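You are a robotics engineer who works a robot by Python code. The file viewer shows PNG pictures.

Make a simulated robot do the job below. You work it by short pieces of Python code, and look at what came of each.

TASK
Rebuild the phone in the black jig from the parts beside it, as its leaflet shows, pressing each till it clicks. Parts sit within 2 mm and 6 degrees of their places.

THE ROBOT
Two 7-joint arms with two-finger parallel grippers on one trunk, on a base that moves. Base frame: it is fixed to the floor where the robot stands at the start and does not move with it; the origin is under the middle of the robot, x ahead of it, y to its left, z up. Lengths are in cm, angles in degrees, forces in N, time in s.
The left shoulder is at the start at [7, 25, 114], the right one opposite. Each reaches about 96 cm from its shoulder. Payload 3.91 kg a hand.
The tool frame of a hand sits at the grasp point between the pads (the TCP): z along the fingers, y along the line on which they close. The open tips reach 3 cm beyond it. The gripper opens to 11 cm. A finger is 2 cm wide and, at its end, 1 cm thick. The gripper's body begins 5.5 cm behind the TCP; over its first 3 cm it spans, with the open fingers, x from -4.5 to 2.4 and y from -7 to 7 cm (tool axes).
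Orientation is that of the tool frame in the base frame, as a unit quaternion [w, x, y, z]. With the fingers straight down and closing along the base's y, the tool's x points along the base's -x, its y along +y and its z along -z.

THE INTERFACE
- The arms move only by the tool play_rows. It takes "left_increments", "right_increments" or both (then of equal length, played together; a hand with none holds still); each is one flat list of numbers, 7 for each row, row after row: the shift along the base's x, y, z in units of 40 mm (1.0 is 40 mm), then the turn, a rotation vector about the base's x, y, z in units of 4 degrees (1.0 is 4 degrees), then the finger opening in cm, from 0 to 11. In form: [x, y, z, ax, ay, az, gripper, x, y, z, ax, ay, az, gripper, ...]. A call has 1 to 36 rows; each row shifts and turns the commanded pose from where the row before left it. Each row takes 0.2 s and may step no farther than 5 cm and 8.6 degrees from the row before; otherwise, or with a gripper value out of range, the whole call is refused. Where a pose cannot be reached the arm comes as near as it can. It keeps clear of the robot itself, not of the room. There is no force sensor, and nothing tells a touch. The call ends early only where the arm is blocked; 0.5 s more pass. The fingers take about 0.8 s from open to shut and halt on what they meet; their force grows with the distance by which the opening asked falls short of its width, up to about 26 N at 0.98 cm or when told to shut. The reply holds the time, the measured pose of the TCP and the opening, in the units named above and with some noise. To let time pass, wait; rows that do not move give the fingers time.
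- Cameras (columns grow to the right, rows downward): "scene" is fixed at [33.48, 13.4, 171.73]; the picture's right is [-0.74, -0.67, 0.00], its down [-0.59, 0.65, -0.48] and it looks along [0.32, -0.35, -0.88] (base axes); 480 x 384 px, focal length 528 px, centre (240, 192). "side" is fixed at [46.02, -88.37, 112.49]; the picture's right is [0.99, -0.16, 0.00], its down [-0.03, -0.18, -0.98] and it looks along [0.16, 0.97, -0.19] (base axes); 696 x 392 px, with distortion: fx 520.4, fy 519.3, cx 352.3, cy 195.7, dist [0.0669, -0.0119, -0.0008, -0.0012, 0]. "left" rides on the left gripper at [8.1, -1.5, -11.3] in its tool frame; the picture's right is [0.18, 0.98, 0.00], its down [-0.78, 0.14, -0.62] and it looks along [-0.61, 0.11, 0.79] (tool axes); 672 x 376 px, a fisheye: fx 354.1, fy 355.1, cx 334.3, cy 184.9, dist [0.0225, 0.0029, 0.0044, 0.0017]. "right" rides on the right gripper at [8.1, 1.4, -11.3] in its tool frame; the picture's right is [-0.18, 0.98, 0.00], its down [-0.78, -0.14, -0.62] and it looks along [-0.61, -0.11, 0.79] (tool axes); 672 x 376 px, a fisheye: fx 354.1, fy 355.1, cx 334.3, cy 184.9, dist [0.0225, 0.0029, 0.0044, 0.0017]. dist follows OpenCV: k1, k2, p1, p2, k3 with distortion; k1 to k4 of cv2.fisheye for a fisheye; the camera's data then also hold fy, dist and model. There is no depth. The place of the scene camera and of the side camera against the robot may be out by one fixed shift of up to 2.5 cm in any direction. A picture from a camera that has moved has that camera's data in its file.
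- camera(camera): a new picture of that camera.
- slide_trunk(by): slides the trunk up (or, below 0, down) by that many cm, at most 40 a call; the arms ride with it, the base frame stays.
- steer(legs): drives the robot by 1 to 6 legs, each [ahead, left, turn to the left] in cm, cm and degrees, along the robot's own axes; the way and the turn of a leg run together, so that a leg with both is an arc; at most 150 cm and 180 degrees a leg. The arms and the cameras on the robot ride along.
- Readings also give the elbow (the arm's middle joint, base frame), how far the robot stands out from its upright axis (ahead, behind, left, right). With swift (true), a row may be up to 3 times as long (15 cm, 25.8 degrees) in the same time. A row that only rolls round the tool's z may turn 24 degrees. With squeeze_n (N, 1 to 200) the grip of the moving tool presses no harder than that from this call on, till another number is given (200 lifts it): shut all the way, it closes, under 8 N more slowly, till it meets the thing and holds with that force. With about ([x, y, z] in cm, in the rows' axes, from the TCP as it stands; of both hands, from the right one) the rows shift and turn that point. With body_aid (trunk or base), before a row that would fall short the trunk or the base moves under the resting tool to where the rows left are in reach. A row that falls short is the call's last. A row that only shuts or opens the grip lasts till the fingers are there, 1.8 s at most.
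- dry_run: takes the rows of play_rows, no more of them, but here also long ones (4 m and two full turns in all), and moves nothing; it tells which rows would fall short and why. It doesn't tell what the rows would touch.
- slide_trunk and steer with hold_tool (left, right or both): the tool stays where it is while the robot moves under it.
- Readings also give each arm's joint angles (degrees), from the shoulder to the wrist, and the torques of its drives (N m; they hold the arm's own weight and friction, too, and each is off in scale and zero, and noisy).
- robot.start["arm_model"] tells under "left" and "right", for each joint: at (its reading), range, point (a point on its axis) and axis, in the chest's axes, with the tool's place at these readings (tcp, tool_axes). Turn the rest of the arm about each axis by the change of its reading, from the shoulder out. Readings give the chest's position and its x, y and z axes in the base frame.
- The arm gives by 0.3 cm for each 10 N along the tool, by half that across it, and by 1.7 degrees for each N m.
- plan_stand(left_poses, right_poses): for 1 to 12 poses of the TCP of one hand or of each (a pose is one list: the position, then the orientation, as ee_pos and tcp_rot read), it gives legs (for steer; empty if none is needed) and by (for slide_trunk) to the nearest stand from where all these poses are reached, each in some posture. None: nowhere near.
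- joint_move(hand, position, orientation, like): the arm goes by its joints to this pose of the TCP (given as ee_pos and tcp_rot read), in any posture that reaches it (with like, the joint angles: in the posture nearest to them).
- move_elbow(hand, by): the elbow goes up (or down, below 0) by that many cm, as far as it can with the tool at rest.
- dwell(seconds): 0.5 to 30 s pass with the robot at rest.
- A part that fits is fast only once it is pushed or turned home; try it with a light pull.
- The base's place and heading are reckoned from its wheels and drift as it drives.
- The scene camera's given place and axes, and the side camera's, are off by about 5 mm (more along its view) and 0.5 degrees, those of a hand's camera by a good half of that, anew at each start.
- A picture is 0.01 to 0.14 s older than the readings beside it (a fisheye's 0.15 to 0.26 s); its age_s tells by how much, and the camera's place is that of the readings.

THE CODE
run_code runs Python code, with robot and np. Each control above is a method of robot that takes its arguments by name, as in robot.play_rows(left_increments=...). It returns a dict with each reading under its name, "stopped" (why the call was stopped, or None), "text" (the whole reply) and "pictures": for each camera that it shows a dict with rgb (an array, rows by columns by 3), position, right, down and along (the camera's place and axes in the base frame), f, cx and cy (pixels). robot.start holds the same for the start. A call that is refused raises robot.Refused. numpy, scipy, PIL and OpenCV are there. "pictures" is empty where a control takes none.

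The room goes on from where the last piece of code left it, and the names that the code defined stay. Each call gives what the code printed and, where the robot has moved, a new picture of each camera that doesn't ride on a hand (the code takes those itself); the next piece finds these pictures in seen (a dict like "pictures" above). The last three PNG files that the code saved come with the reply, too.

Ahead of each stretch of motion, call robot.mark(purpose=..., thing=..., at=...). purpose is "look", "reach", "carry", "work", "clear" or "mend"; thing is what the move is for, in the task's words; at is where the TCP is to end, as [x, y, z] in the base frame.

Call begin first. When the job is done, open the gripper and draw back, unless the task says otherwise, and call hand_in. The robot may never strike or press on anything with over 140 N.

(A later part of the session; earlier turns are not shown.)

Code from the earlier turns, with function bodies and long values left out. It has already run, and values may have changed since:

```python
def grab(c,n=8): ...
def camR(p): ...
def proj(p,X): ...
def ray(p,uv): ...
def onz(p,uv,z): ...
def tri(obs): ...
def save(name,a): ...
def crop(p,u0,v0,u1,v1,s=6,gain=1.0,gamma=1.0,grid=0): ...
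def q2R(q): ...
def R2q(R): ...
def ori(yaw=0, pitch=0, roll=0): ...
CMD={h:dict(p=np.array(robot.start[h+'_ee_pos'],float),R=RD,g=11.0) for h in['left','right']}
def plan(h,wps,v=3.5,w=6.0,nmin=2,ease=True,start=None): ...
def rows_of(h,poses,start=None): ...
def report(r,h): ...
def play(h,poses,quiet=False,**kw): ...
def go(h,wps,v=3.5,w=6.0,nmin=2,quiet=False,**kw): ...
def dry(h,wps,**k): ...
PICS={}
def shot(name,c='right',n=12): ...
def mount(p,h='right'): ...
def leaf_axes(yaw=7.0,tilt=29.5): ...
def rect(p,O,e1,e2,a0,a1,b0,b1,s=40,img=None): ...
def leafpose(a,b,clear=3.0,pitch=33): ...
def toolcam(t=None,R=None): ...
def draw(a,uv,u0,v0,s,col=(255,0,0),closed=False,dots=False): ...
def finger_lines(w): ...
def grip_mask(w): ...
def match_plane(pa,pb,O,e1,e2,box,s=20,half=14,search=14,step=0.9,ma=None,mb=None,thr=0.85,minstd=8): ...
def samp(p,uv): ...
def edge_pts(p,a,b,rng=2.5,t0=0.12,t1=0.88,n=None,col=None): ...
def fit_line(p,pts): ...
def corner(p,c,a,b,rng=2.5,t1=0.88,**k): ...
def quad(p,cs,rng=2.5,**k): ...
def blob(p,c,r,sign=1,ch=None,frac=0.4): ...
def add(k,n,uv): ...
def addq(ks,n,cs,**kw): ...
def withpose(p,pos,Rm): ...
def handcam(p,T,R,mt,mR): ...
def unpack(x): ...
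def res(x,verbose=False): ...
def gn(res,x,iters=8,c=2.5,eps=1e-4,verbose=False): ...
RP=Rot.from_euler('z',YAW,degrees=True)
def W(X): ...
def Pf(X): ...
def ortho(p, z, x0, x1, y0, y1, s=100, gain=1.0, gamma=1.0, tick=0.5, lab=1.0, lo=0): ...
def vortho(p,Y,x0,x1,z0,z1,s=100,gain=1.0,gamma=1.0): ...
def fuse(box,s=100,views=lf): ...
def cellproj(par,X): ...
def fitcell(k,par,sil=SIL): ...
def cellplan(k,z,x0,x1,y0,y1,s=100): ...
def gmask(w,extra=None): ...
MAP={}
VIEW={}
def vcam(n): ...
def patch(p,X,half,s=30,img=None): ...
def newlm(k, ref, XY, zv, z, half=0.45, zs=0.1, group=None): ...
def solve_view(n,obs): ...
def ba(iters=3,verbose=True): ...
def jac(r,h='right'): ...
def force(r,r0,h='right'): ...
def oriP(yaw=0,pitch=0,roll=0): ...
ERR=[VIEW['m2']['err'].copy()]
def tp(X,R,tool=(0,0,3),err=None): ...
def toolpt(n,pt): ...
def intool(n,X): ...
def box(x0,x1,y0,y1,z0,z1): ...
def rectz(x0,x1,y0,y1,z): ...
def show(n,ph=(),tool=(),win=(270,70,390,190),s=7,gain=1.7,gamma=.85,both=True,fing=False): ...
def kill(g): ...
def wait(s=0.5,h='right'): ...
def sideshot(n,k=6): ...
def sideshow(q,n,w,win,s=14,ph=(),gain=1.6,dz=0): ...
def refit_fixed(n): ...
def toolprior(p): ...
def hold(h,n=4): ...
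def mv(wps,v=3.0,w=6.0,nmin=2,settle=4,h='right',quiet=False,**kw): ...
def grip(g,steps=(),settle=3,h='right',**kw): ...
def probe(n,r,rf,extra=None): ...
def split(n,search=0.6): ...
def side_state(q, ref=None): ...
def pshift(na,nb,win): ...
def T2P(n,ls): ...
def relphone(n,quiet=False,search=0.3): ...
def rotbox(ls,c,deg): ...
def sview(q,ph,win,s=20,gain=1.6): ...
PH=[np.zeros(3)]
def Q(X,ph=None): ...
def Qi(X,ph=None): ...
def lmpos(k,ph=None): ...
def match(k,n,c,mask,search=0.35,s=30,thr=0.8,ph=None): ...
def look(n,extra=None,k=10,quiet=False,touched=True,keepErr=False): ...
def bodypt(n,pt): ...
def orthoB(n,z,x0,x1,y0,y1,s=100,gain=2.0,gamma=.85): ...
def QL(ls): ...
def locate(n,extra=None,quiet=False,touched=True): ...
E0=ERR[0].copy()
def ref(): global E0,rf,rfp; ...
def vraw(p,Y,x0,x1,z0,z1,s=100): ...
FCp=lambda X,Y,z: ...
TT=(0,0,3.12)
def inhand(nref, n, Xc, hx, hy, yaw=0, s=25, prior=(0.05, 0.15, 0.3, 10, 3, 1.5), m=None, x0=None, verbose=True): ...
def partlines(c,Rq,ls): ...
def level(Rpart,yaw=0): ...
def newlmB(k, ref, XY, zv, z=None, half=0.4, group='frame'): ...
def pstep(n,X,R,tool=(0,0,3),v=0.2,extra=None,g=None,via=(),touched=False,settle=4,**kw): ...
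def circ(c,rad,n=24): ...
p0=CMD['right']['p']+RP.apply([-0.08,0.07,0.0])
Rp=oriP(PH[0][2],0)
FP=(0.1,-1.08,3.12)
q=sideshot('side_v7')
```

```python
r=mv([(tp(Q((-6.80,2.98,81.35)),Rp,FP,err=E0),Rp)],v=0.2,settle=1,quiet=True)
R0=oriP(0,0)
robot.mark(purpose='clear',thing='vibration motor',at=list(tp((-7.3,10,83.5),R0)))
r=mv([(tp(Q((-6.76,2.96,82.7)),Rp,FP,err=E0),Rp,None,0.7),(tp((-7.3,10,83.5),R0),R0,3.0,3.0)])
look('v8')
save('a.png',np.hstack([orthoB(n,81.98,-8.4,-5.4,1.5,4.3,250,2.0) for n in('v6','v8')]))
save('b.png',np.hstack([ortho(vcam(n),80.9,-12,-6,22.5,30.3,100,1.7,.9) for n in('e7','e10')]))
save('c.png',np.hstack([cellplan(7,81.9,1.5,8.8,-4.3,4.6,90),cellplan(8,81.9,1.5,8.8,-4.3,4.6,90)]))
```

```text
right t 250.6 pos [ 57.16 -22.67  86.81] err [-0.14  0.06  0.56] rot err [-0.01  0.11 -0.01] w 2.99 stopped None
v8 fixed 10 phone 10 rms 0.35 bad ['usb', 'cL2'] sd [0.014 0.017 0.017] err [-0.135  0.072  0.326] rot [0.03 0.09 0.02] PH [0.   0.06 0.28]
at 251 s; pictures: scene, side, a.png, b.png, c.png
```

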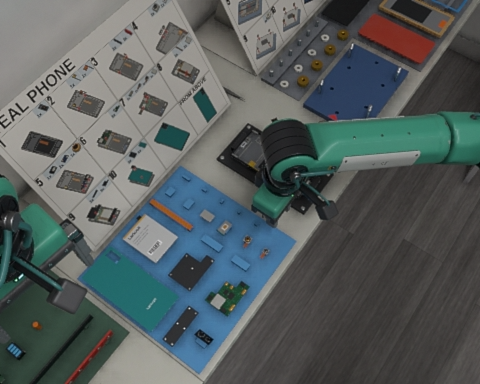

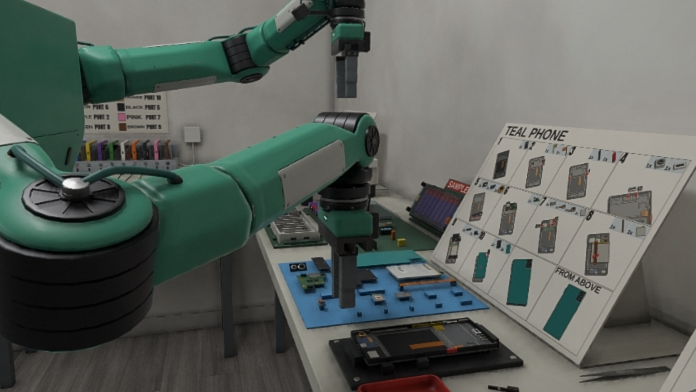

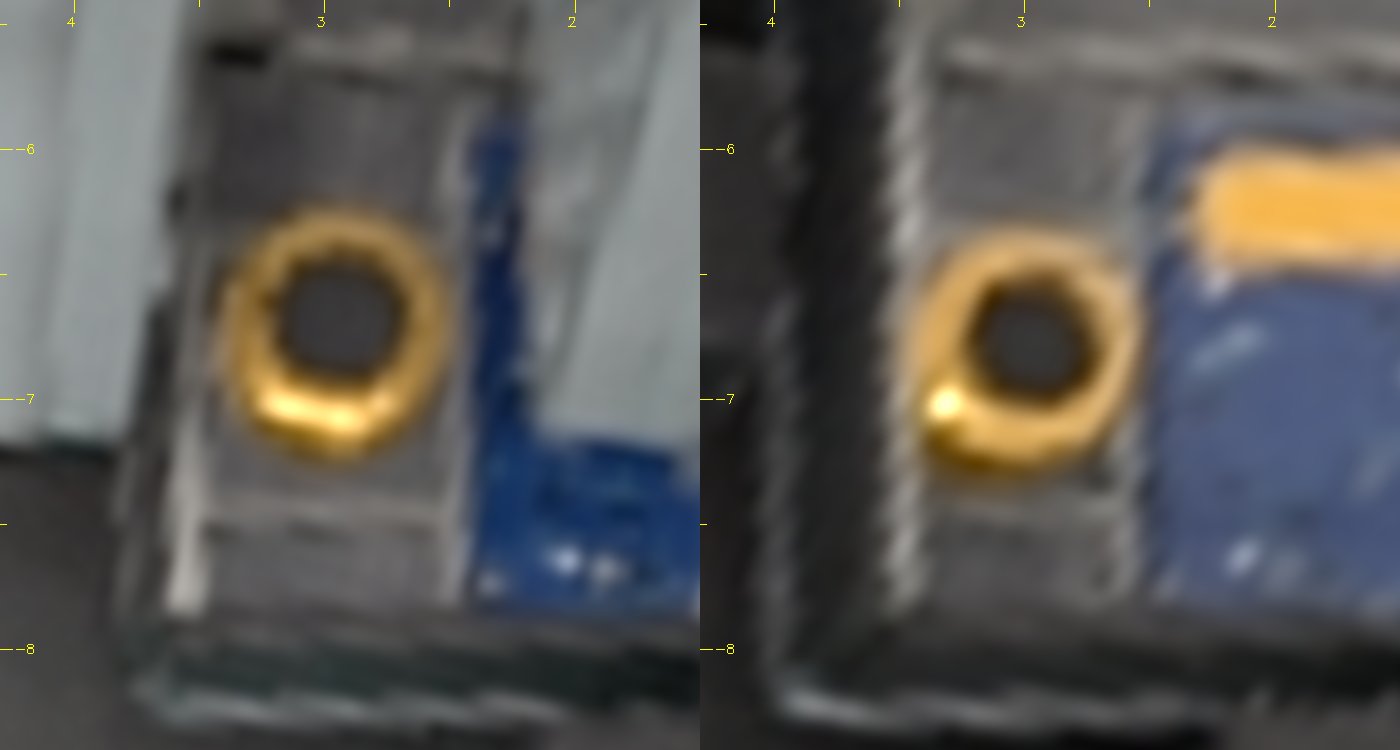

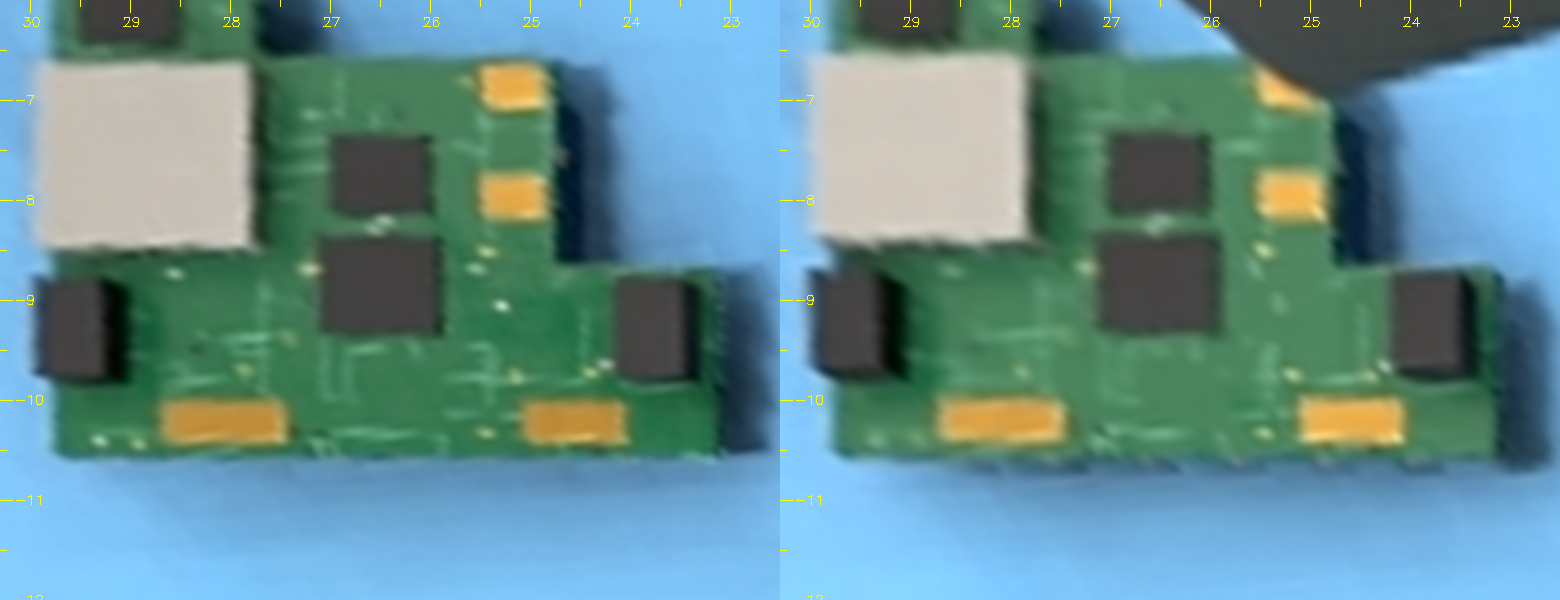

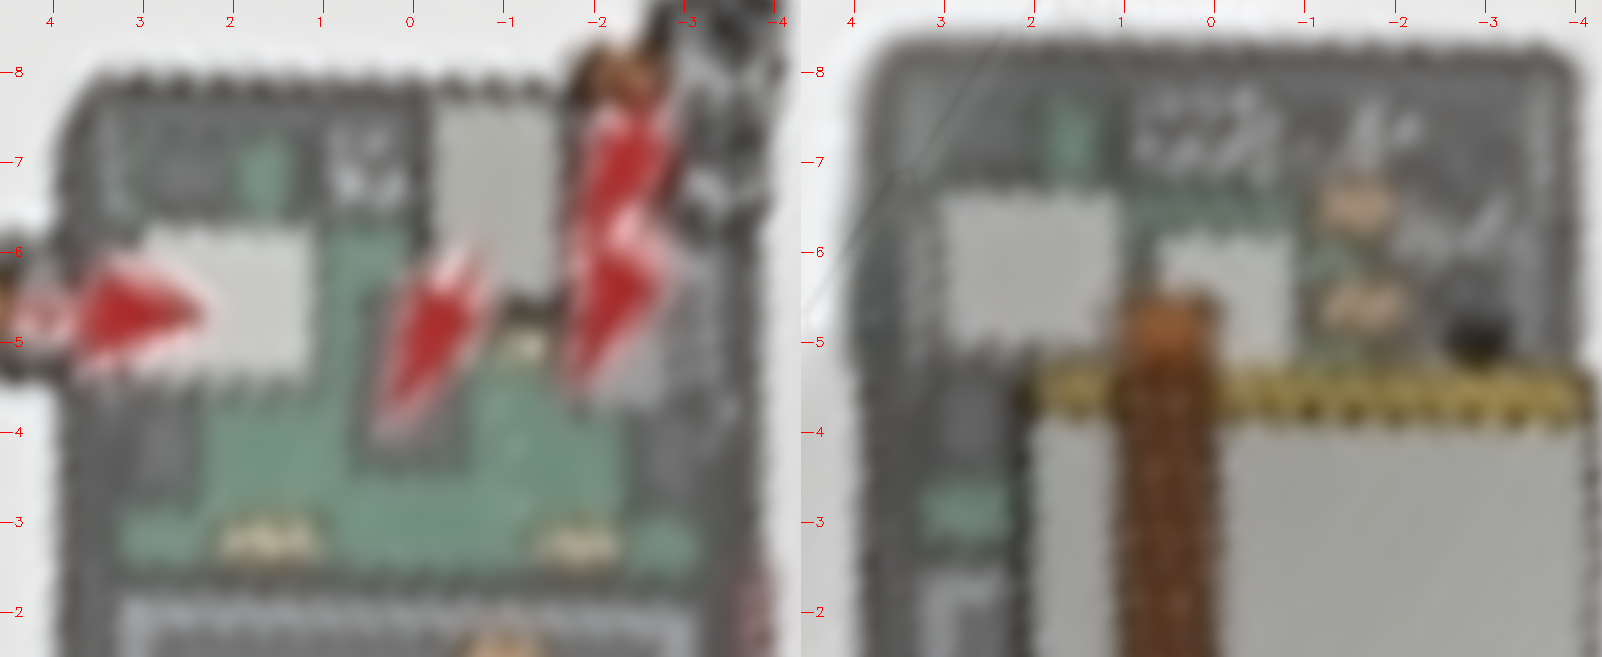

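```python
R=R0
robot.mark(purpose='reach',thing='main board',at=list(tp((-9.5,26.44,80.75),R,TT)))
r=mv([(tp((-9.1,23.5,83.3),R),R,7.4),(tp((-9.4,26.44,82.3),R),R,7.4,1.5)],v=3.5)
look('n1')
save('a.png',ortho(vcam('n1'),80.9,-11.2,-4.8,22.5,30.4,150,1.5,.9))
save('b.png',crop(PICS['n1'],0,0,672,376,2,1.3,.9,grid=50))
```

```text
right t 253.3 pos [53.28 -6.47 85.47] err [-0.22  0.17  0.5 ] rot err [-0.13  0.22 -0.01] w 7.36 stopped None
n1 fixed 1 phone 6 rms 0.22 bad [] sd [0.049 0.075 0.054] err [-0.201  0.211  0.338] rot [-0.11  0.23  0.01] PH [0.   0.01 0.03]
at 253 s; pictures: scene, side, a.png, b.png
```

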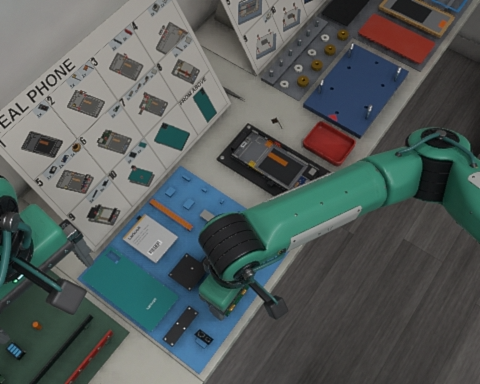

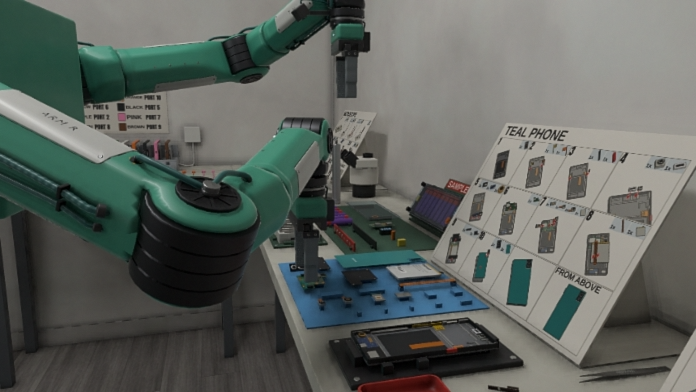

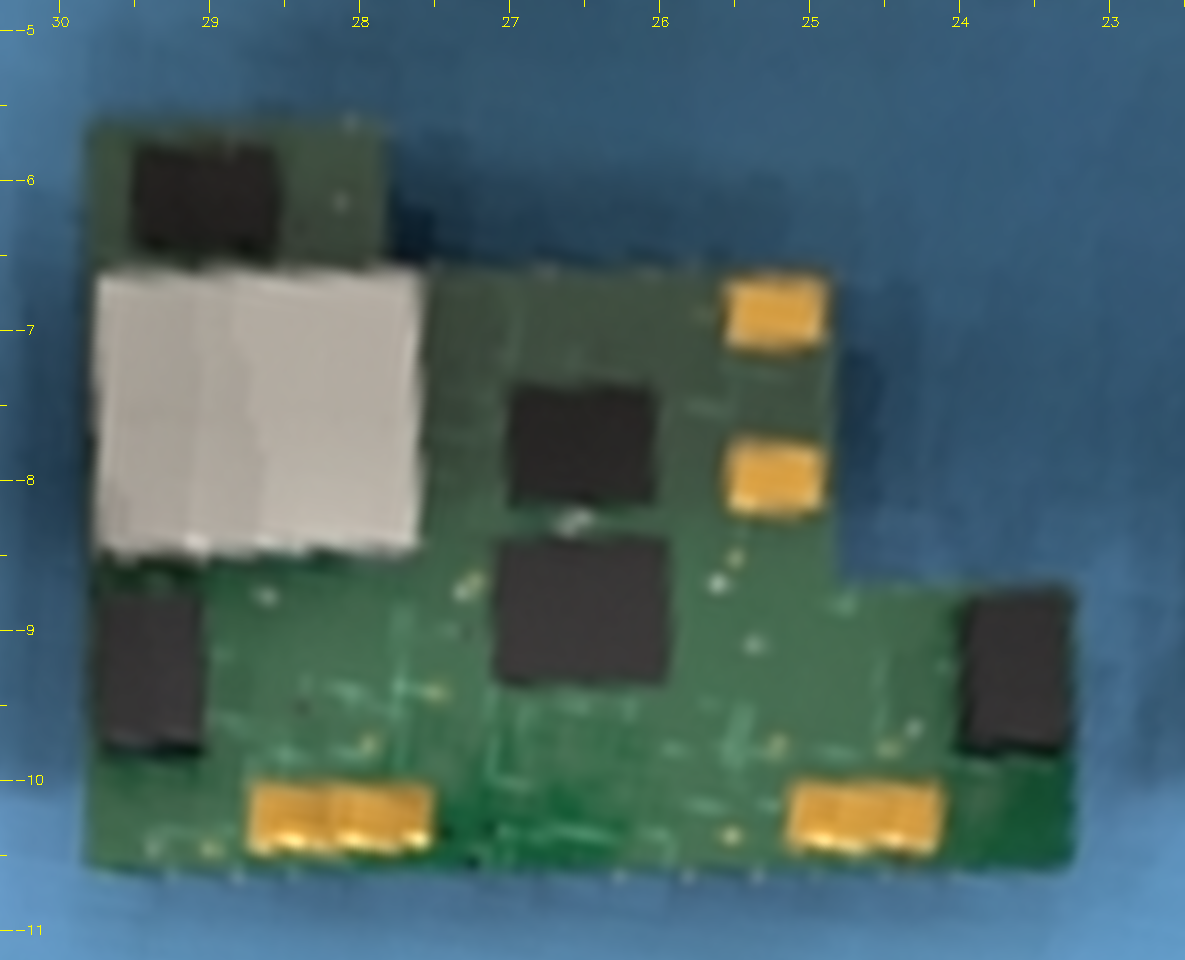

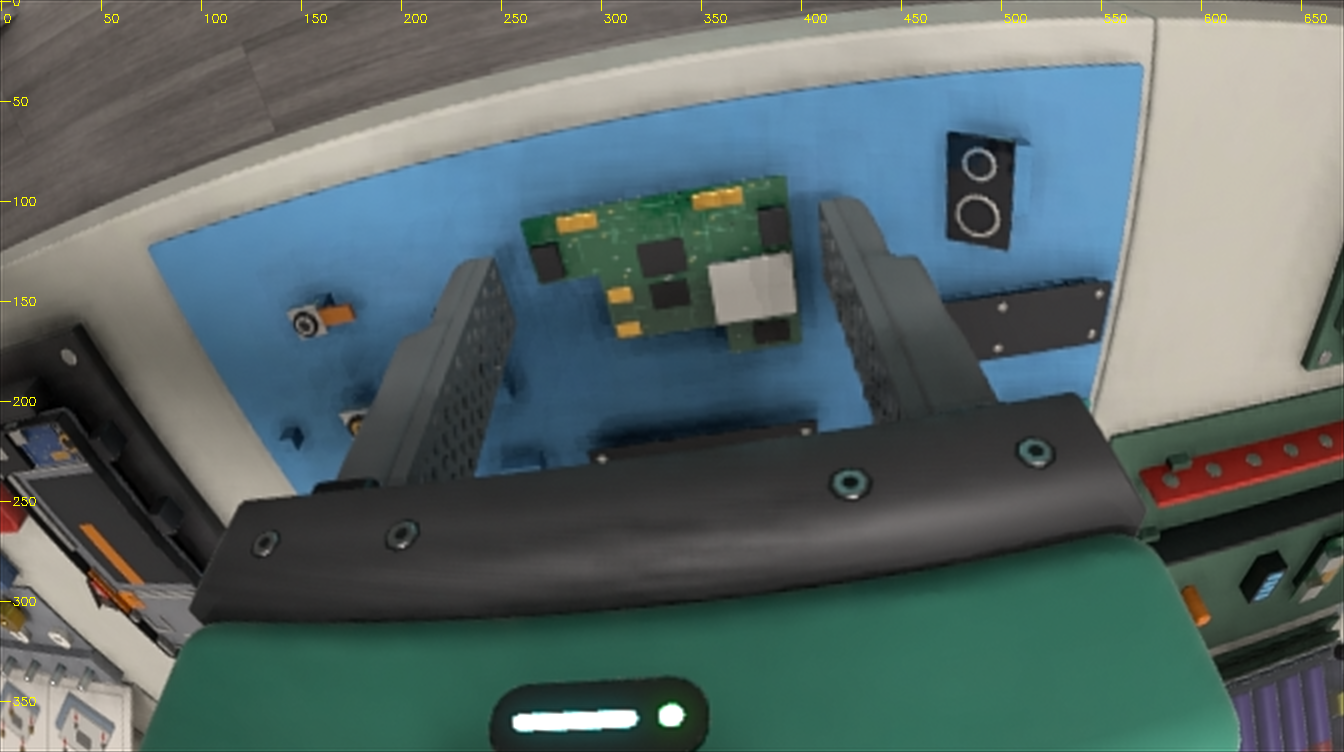

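```python
def addlm(k,ref,XY,zv,half,group,views,z=None,search=0.5,verbose=True):
    newlm(k,ref,XY,zv,zv if z is None else z,half,0.1,group); L=MAP[k]
    for it in range(2):
        obs={ref:L['obs'][ref]}
        for n in views:
            if n==ref: continue
            o=match(k,n,vcam(n),gmask(VIEW[n]['w'],VIEW[n].get('extra')).astype(np.float32),search=search if it==0 else 0.2,thr=0.85)
            if o is not None: obs[n]=o[0]
        if len(obs)<2: break
        for j in range(3):
            X,e=tri([(vcam(n),uv) for n,uv in obs.items()]); e=np.abs(np.array(e)).max(1); w=int(e.argmax())
            if e[w]>1.0 and len(obs)>2 and list(obs)[w]!=ref: obs.pop(list(obs)[w])
            else: break
        D=np.array([ray(vcam(n),uv) for n,uv in obs.items()]); ang=np.degrees(np.arccos(np.clip((D@D.T).min(),-1,1)))
        if ang>8: L['X']=Pf(X)
    if verbose: print(k,L['X'].round(2),len(obs),'ang',round(ang) if len(obs)>1 else 0,'max e',e.max() if len(obs)>1 else None)
    return obs
VS=['e7','e8','e10','e11','v8','v1','v2','f1','s4','b4','v4','s8','m2','o1','y1']
good=[n for n in VS if n in VIEW]
for k,ref_,XY,zv,h,g in [('mbA','e7',(-10.22,28.05),80.92,0.6,'mainboard'),('mbB','e7',(-10.22,24.55),80.92,0.55,'mainboard'),('mbC','e7',(-7.98,25.17),80.9,0.45,'mainboard'),('mbD','e7',(-6.87,25.17),80.9,0.45,'mainboard'),('mbE','e7',(-8.3,26.5),80.95,0.7,'mainboard'),('scam','e7',(-8.5,16.3),81.15,0.5,'smallcam'),('matNR','e10',(-12.3,10.72),80.0,0.5,'mat')]:
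    addlm(k,ref_,XY,zv,h,g,good)
save('a.png',np.hstack([ortho(vcam(n),80.8,-13,-2,30,42,55,1.7,.9) for n in('e7','v8','n1')]))
```

```text
mbA [-10.22  28.12  80.89] 4 ang 8 max e 0.4
mbB [-10.22  24.59  80.9 ] 4 ang 9 max e 0.4
mbC [-7.97 25.21 80.88] 6 ang 38 max e 0.3
mbD [-6.84 25.24 80.85] 6 ang 37 max e 0.4
mbE [-8.27 26.59 80.88] 5 ang 35 max e 0.3
scam [-8.56 16.29 81.29] 7 ang 37 max e 0.5
matNR [-12.29  10.72  79.96] 4 ang 38 max e 0.4
at 253 s; pictures: a.png
```

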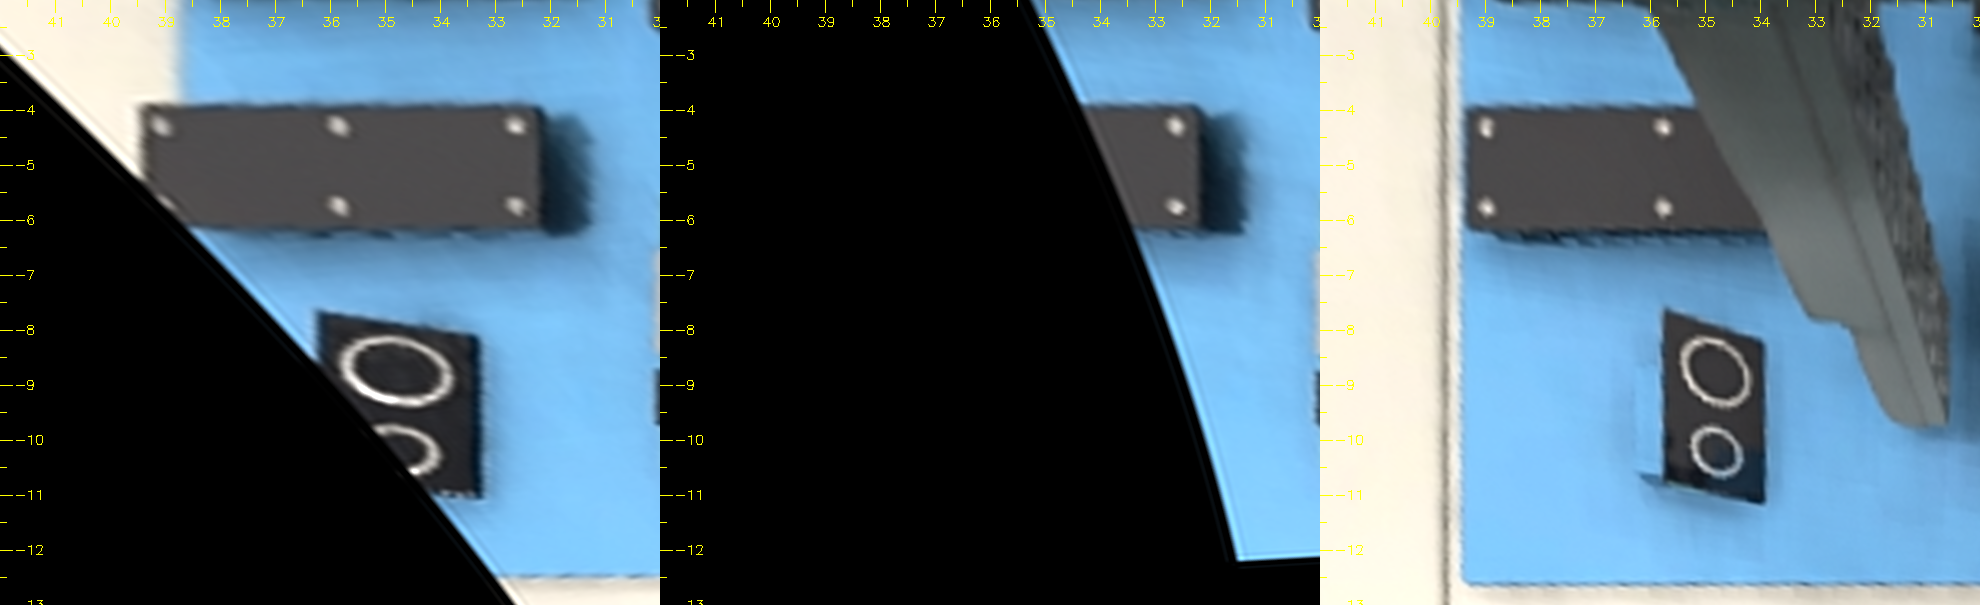

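```python
for k,XY in dict(b3=(-4.3,35.85),b4=(-5.75,35.85),b5=(-4.3,39.05)).items(): addlm(k,'e7',XY,80.8,0.3,'botcover',good+['m1','lf910'][:1],z=80.89)
PH[0]=VIEW['v8']['ph'].copy(); locate('n1',touched=False); ERR[0]=VIEW['n1']['err'].copy(); print(VIEW['n1']['res'])
save('a.png',ortho(vcam('n1'),80.87,-11.2,-4.8,22.5,30.4,150,1.5,.9,tick=0.1,lab=0.5))
save('b.png',np.hstack([orthoB(n,z,2,8.4,-4,4,95,1.9) for n,z in(('ph2',81.8),('ph2',82.18))]))
```

```text
b3 [-4.37 35.7  80.91] 7 ang 33 max e 0.4
b4 [-5.81 35.72 80.9 ] 6 ang 32 max e 0.4
b5 [-4.37 38.88 80.9 ] 7 ang 30 max e 0.4
n1 fixed 8 phone 6 rms 0.31 bad [] sd [0.014 0.013 0.019] err [-0.181  0.167  0.35 ] rot [-0.03  0.24  0.03] PH [-0.    0.06  0.26]
{'sNL': [-0.2, -0.1], 'pNR': [-0.3, -0.1], 'pFR': [0.5, 0.1], 'oNR': [0.0, -0.3], 'oNL': [0.2, 0.2], 'oFL': [0.6, 0.2], 'oFR': [0.4, -0.3], 'mbA': [-0.4, 0.3], 'mbB': [-0.6, 0.2], 'mbC': [0.3, -0.1], 'scam': [-0.0, -0.1], 'matNR': [-0.3, -0.6], 'b4': [0.3, 0.2], 'b5': [0.1, 0.1]}
at 253 s; pictures: a.png, b.png
```

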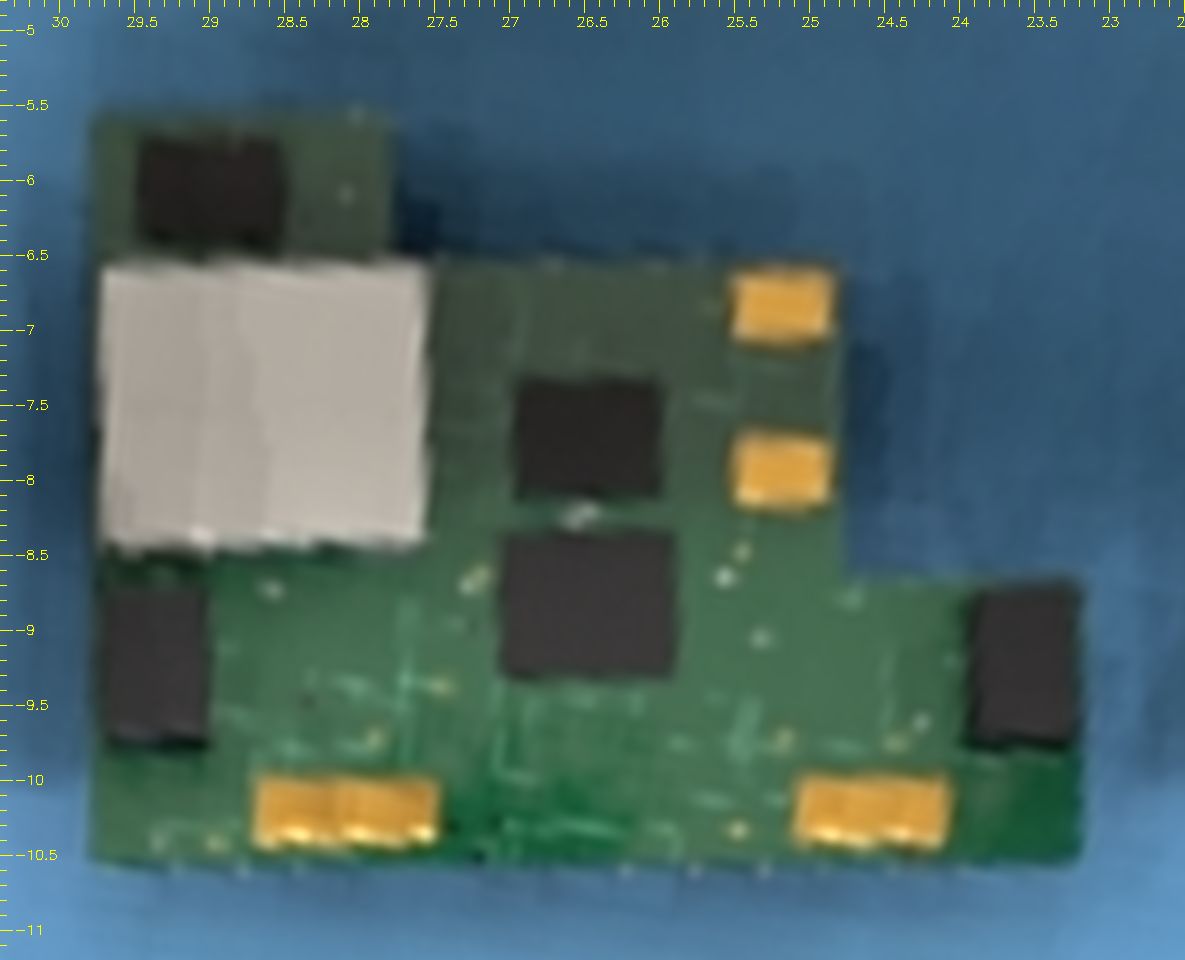

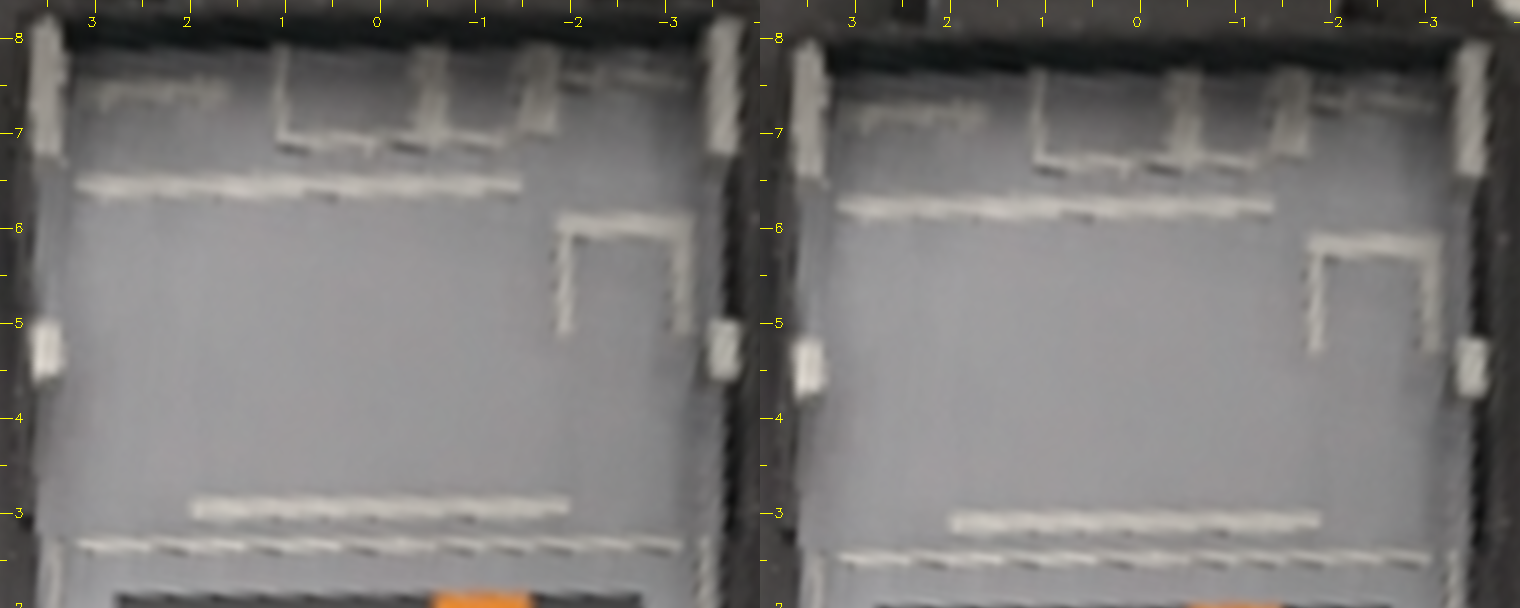

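```python
MBo=np.array([-10.55,26.485,80.87])
MB=[np.array([(0,-3.3,z),(1.9,-3.3,z),(1.9,-1.71,z),(4,-1.71,z),(4,1.3,z),(5,1.3,z),(5,3.3,z),(0,3.3,z),(0,-3.3,z)],float) for z in(0,-0.07)]
r=mv([(tp((-9.5,26.485,80.73),R,TT),R)],v=0.7,settle=3,quiet=True)
look('n2',touched=False); print(intool('n2',MBo).round(2))
save('a.png',show('n2',[MBo+l for l in MB],win=(235,80,425,210),s=4,gain=1.7,fing=True))
```

```text
n2 fixed 7 phone 5 rms 0.3 bad [] sd [0.014 0.012 0.018] err [-0.16   0.148  0.266] rot [-0.05  0.24  0.01] PH [-0.01  0.05  0.24]
[1.06 0.02 2.9 ]
at 255 s; pictures: scene, side, a.png
```

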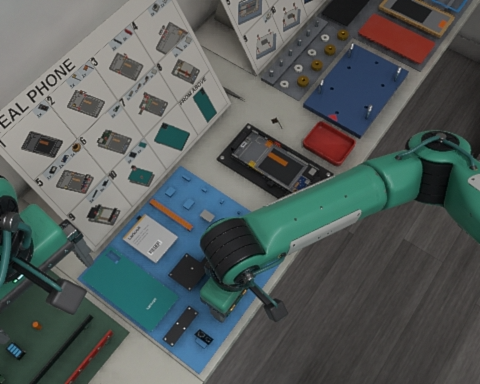

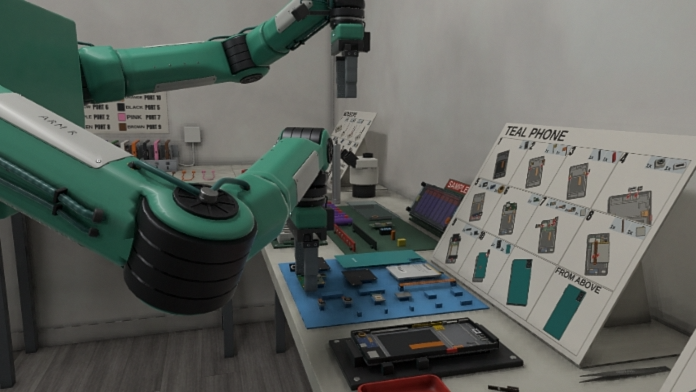

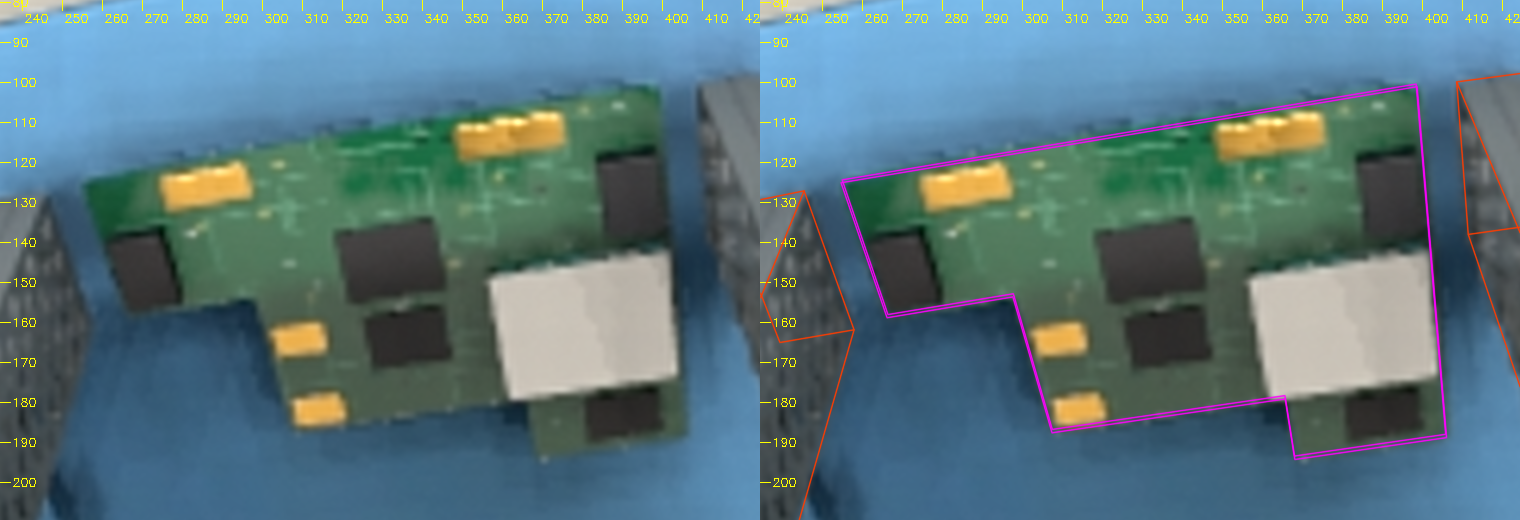

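```python
p0=CMD['right']['p']+[0,0,0.09]
r=play('right',[(p0,R,7.4)]*2+[(p0,R,0)]*4,squeeze_n=6)
kill('mainboard')
EX=[(x,y,z) for x in(-4.1,1.2) for y in(-3.4,3.4) for z in(2.5,3.1)]
look('n3',quiet=True,keepErr=True,extra=EX,touched=False)
mbm=lambda gx,gy:((gx+2.4<1.75)|((gy>-1.55)&(gx+2.4<3.85))|(gy>1.45))
cS,RS=inhand('n2','n3',MBo+[2.4,0,0],2.3,3.1,prior=(0.08,0.15,0.3,10,10,1.5),m=mbm)
SB=[l-[2.4,0,0] for l in MB]
save('a.png',show('n3',(),partlines(cS,RS,SB),win=(235,80,425,210),s=4,gain=1.7,fing=True))
```

```text
right t 256.9 pos [53.28 -6.65 84.1 ] err [-0.17  0.04  0.51] rot err [ 0.22  0.13 -0.01] w 6.65 stopped None
centre in tool [-1.289 -0.007  2.994] was [-1.341  0.019  2.89 ] rot about tool xyz [-0.3  0.4  0.2] sd [0.01 0.   0.02 0.22 0.18 0.12] rms 0.28
at 257 s; pictures: scene, side, a.png
```

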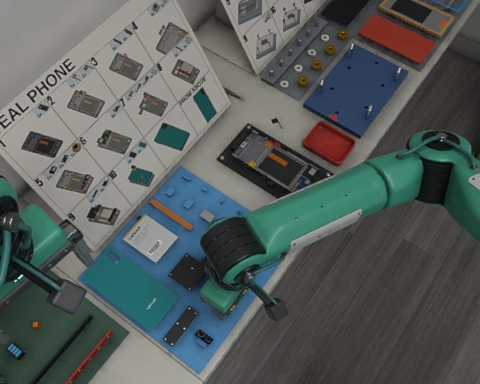

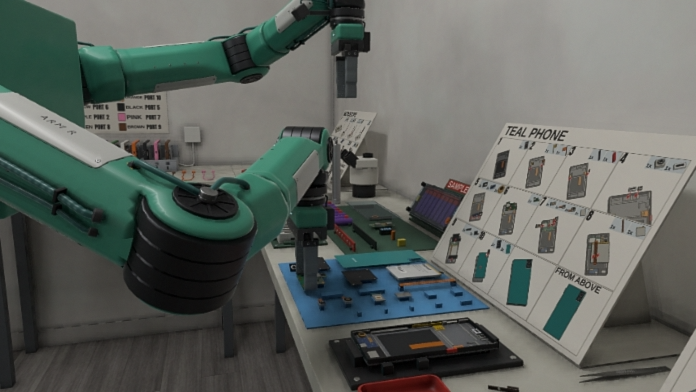

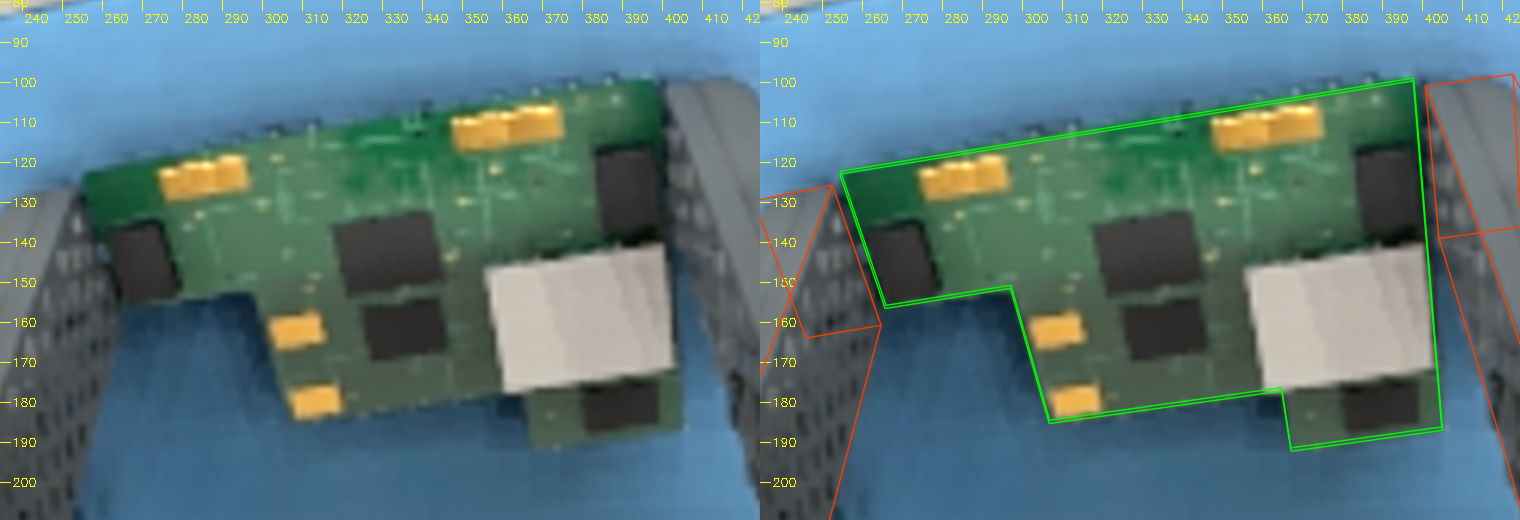

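```python
PT=tuple(cS+RS.apply([0,0,-0.07])); Rp=level(RS)
robot.mark(purpose='carry',thing='main board',at=list(tp(Q((5.2,0,82.35)),Rp,PT)))
r=mv([(tp((-8.15,26.45,81.9),R,PT),R,None,1.0),(tp((-7.0,24,83.4),R,PT),R,None,2.5),(tp(Q((4.7,1.2,83.4)),Rp,PT),Rp,None,3.8),(tp(Q((5.2,0,82.95)),Rp,PT),Rp,None,1.0)])
look('n4',extra=EX,touched=True)
cS,RS=inhand('n2','n4',MBo+[2.4,0,0],2.3,3.1,prior=(0.08,0.15,0.3,10,10,1.5),m=mbm); PT=tuple(cS+RS.apply([0,0,-0.07])); print('part',bodypt('n4',PT).round(3))
POSTS=[l for sg in(1,-1) for l in rectz(4.27,4.8,sg*3.34,sg*3.62,82.18)+rectz(6.55,7.93,sg*3.34,sg*3.62,82.18)]+rectz(2.63,2.73,-3.17,3.17,81.8)
save('a.png',show('n4',QL(POSTS),partlines(cS,RS,SB),win=(235,70,425,210),s=4,gain=1.9))
save('b.png',crop(PICS['n4'],0,0,672,376,2,1.3,.9,grid=50))
```

```text
right t 260.8 pos [ 69.39 -31.35  86.27] err [-0.21  0.12  0.53] rot err [-0.04  0.2   0.28] w 6.65 stopped None
n4 fixed 3 phone 6 rms 0.25 bad [] sd [0.026 0.038 0.035] err [-0.105  0.081  0.337] rot [-0.11  0.2   0.21] PH [ 0.03  0.03 -0.03]
centre in tool [-1.289 -0.008  3.005] was [-1.341  0.019  2.89 ] rot about tool xyz [-0.5  0.4 -0.1] sd [0.01 0.   0.02 0.21 0.19 0.12] rms 0.31142857142857144
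part [ 5.2060e+00 -2.5000e-02  8.3005e+01]
at 261 s; pictures: scene, side, a.png, b.png
```

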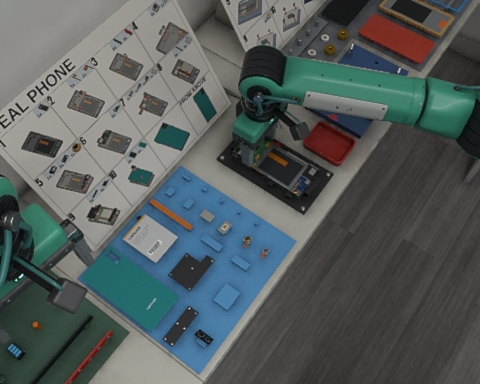

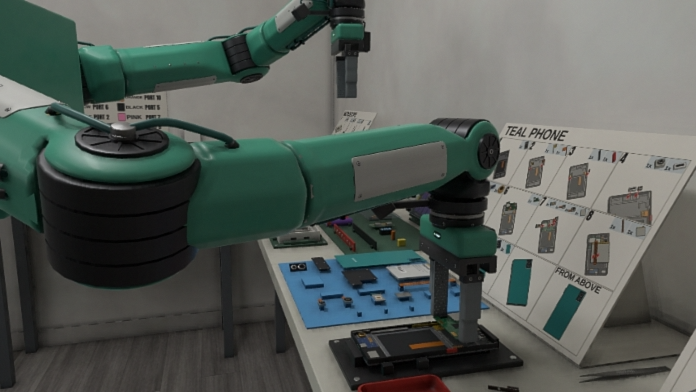

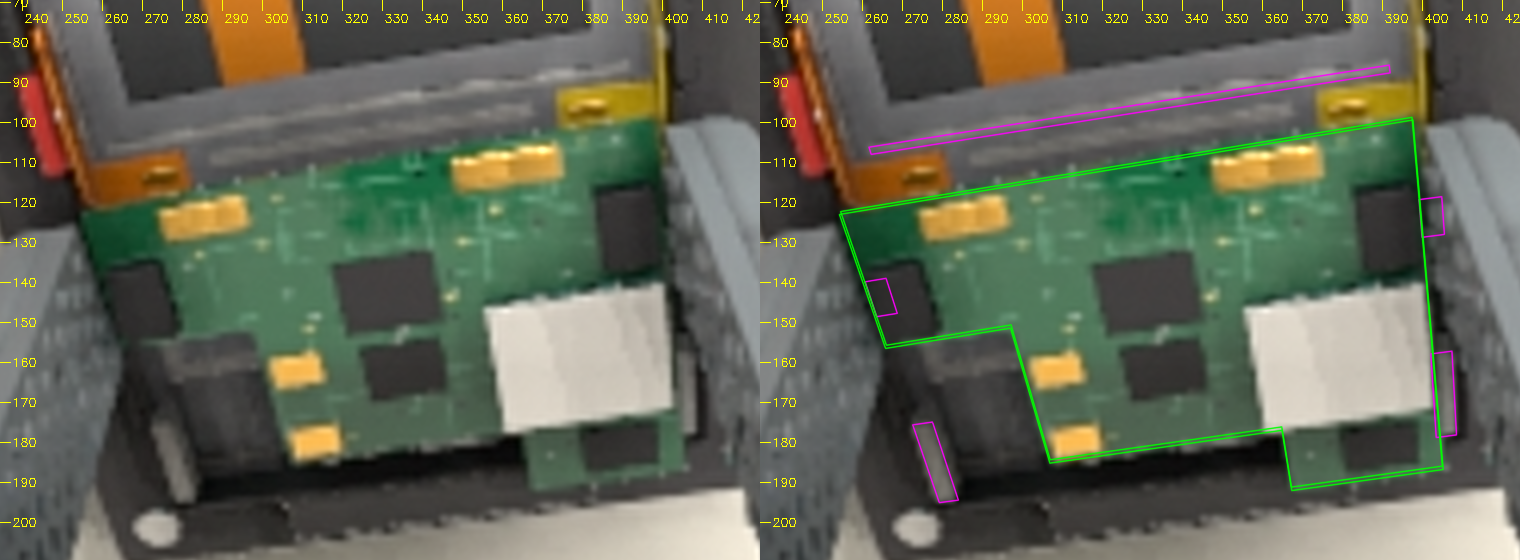

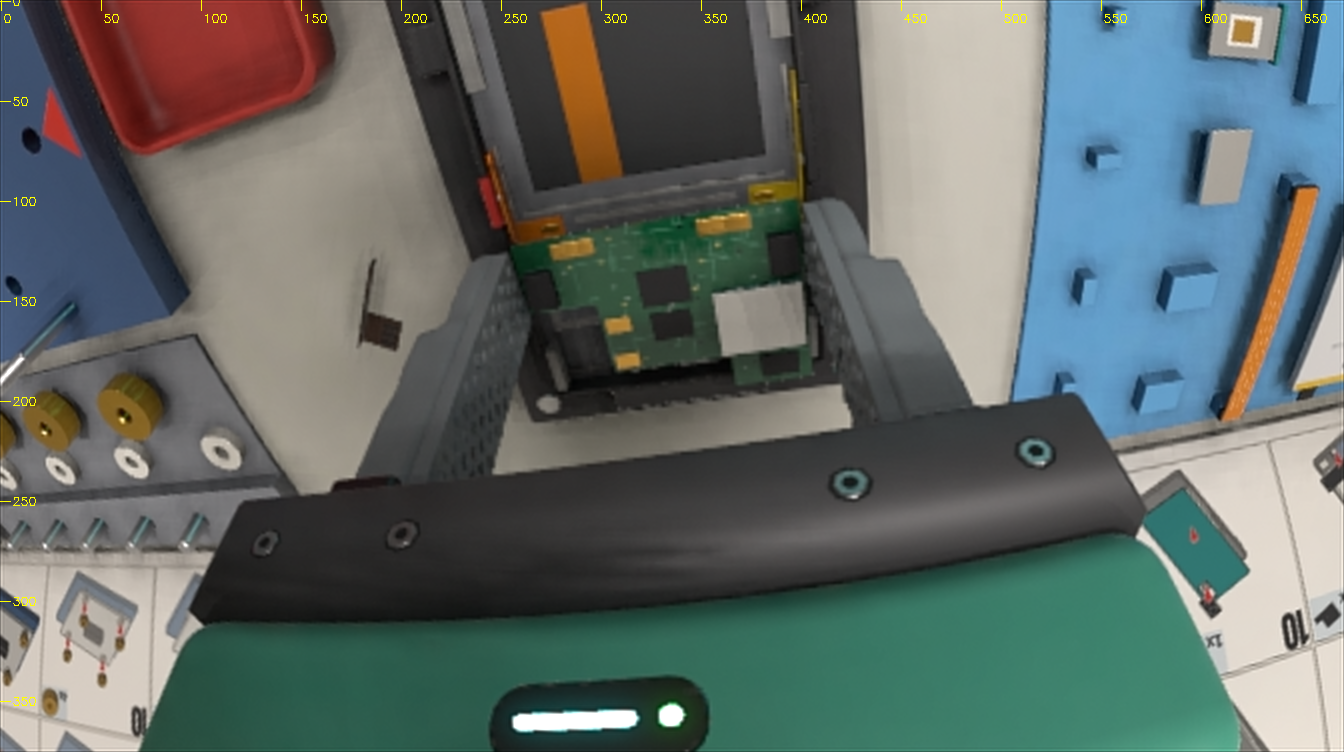

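```python
ref(); Rp=level(RS,-0.15)
r=pstep('n5',(5.2,-0.01,82.38),Rp,PT,v=0.25,extra=EX)
print([bodypt('n5',p).round(3) for p in partlines(cS,RS,[np.array([(-2.4,3.3,-.07),(2.6,3.3,-.07),(-2.4,-3.3,-.07),(-0.5,-3.3,-.07)])])[0]])
save('a.png',show('n5',QL(POSTS),partlines(cS,RS,SB),win=(235,80,425,210),s=4,gain=1.9))
save('b.png',orthoB('n5',82.3,1.5,8.5,-4.2,4.2,150,2.2))
```

```text
n5 cmd [ 5.200e+00 -1.000e-02  8.238e+01] F [-0.3  0.1 -0.1] pt on body [5.132e+00 2.000e-03 8.241e+01] w 6.65 PH [ 0.03  0.03 -0.03] n 8 
[array([ 2.724,  3.296, 82.427]), array([ 7.724,  3.309, 82.401]), array([ 2.741, -3.304, 82.417]), array([ 4.641, -3.299, 82.407])]
at 263 s; pictures: scene, side, a.png, b.png
```

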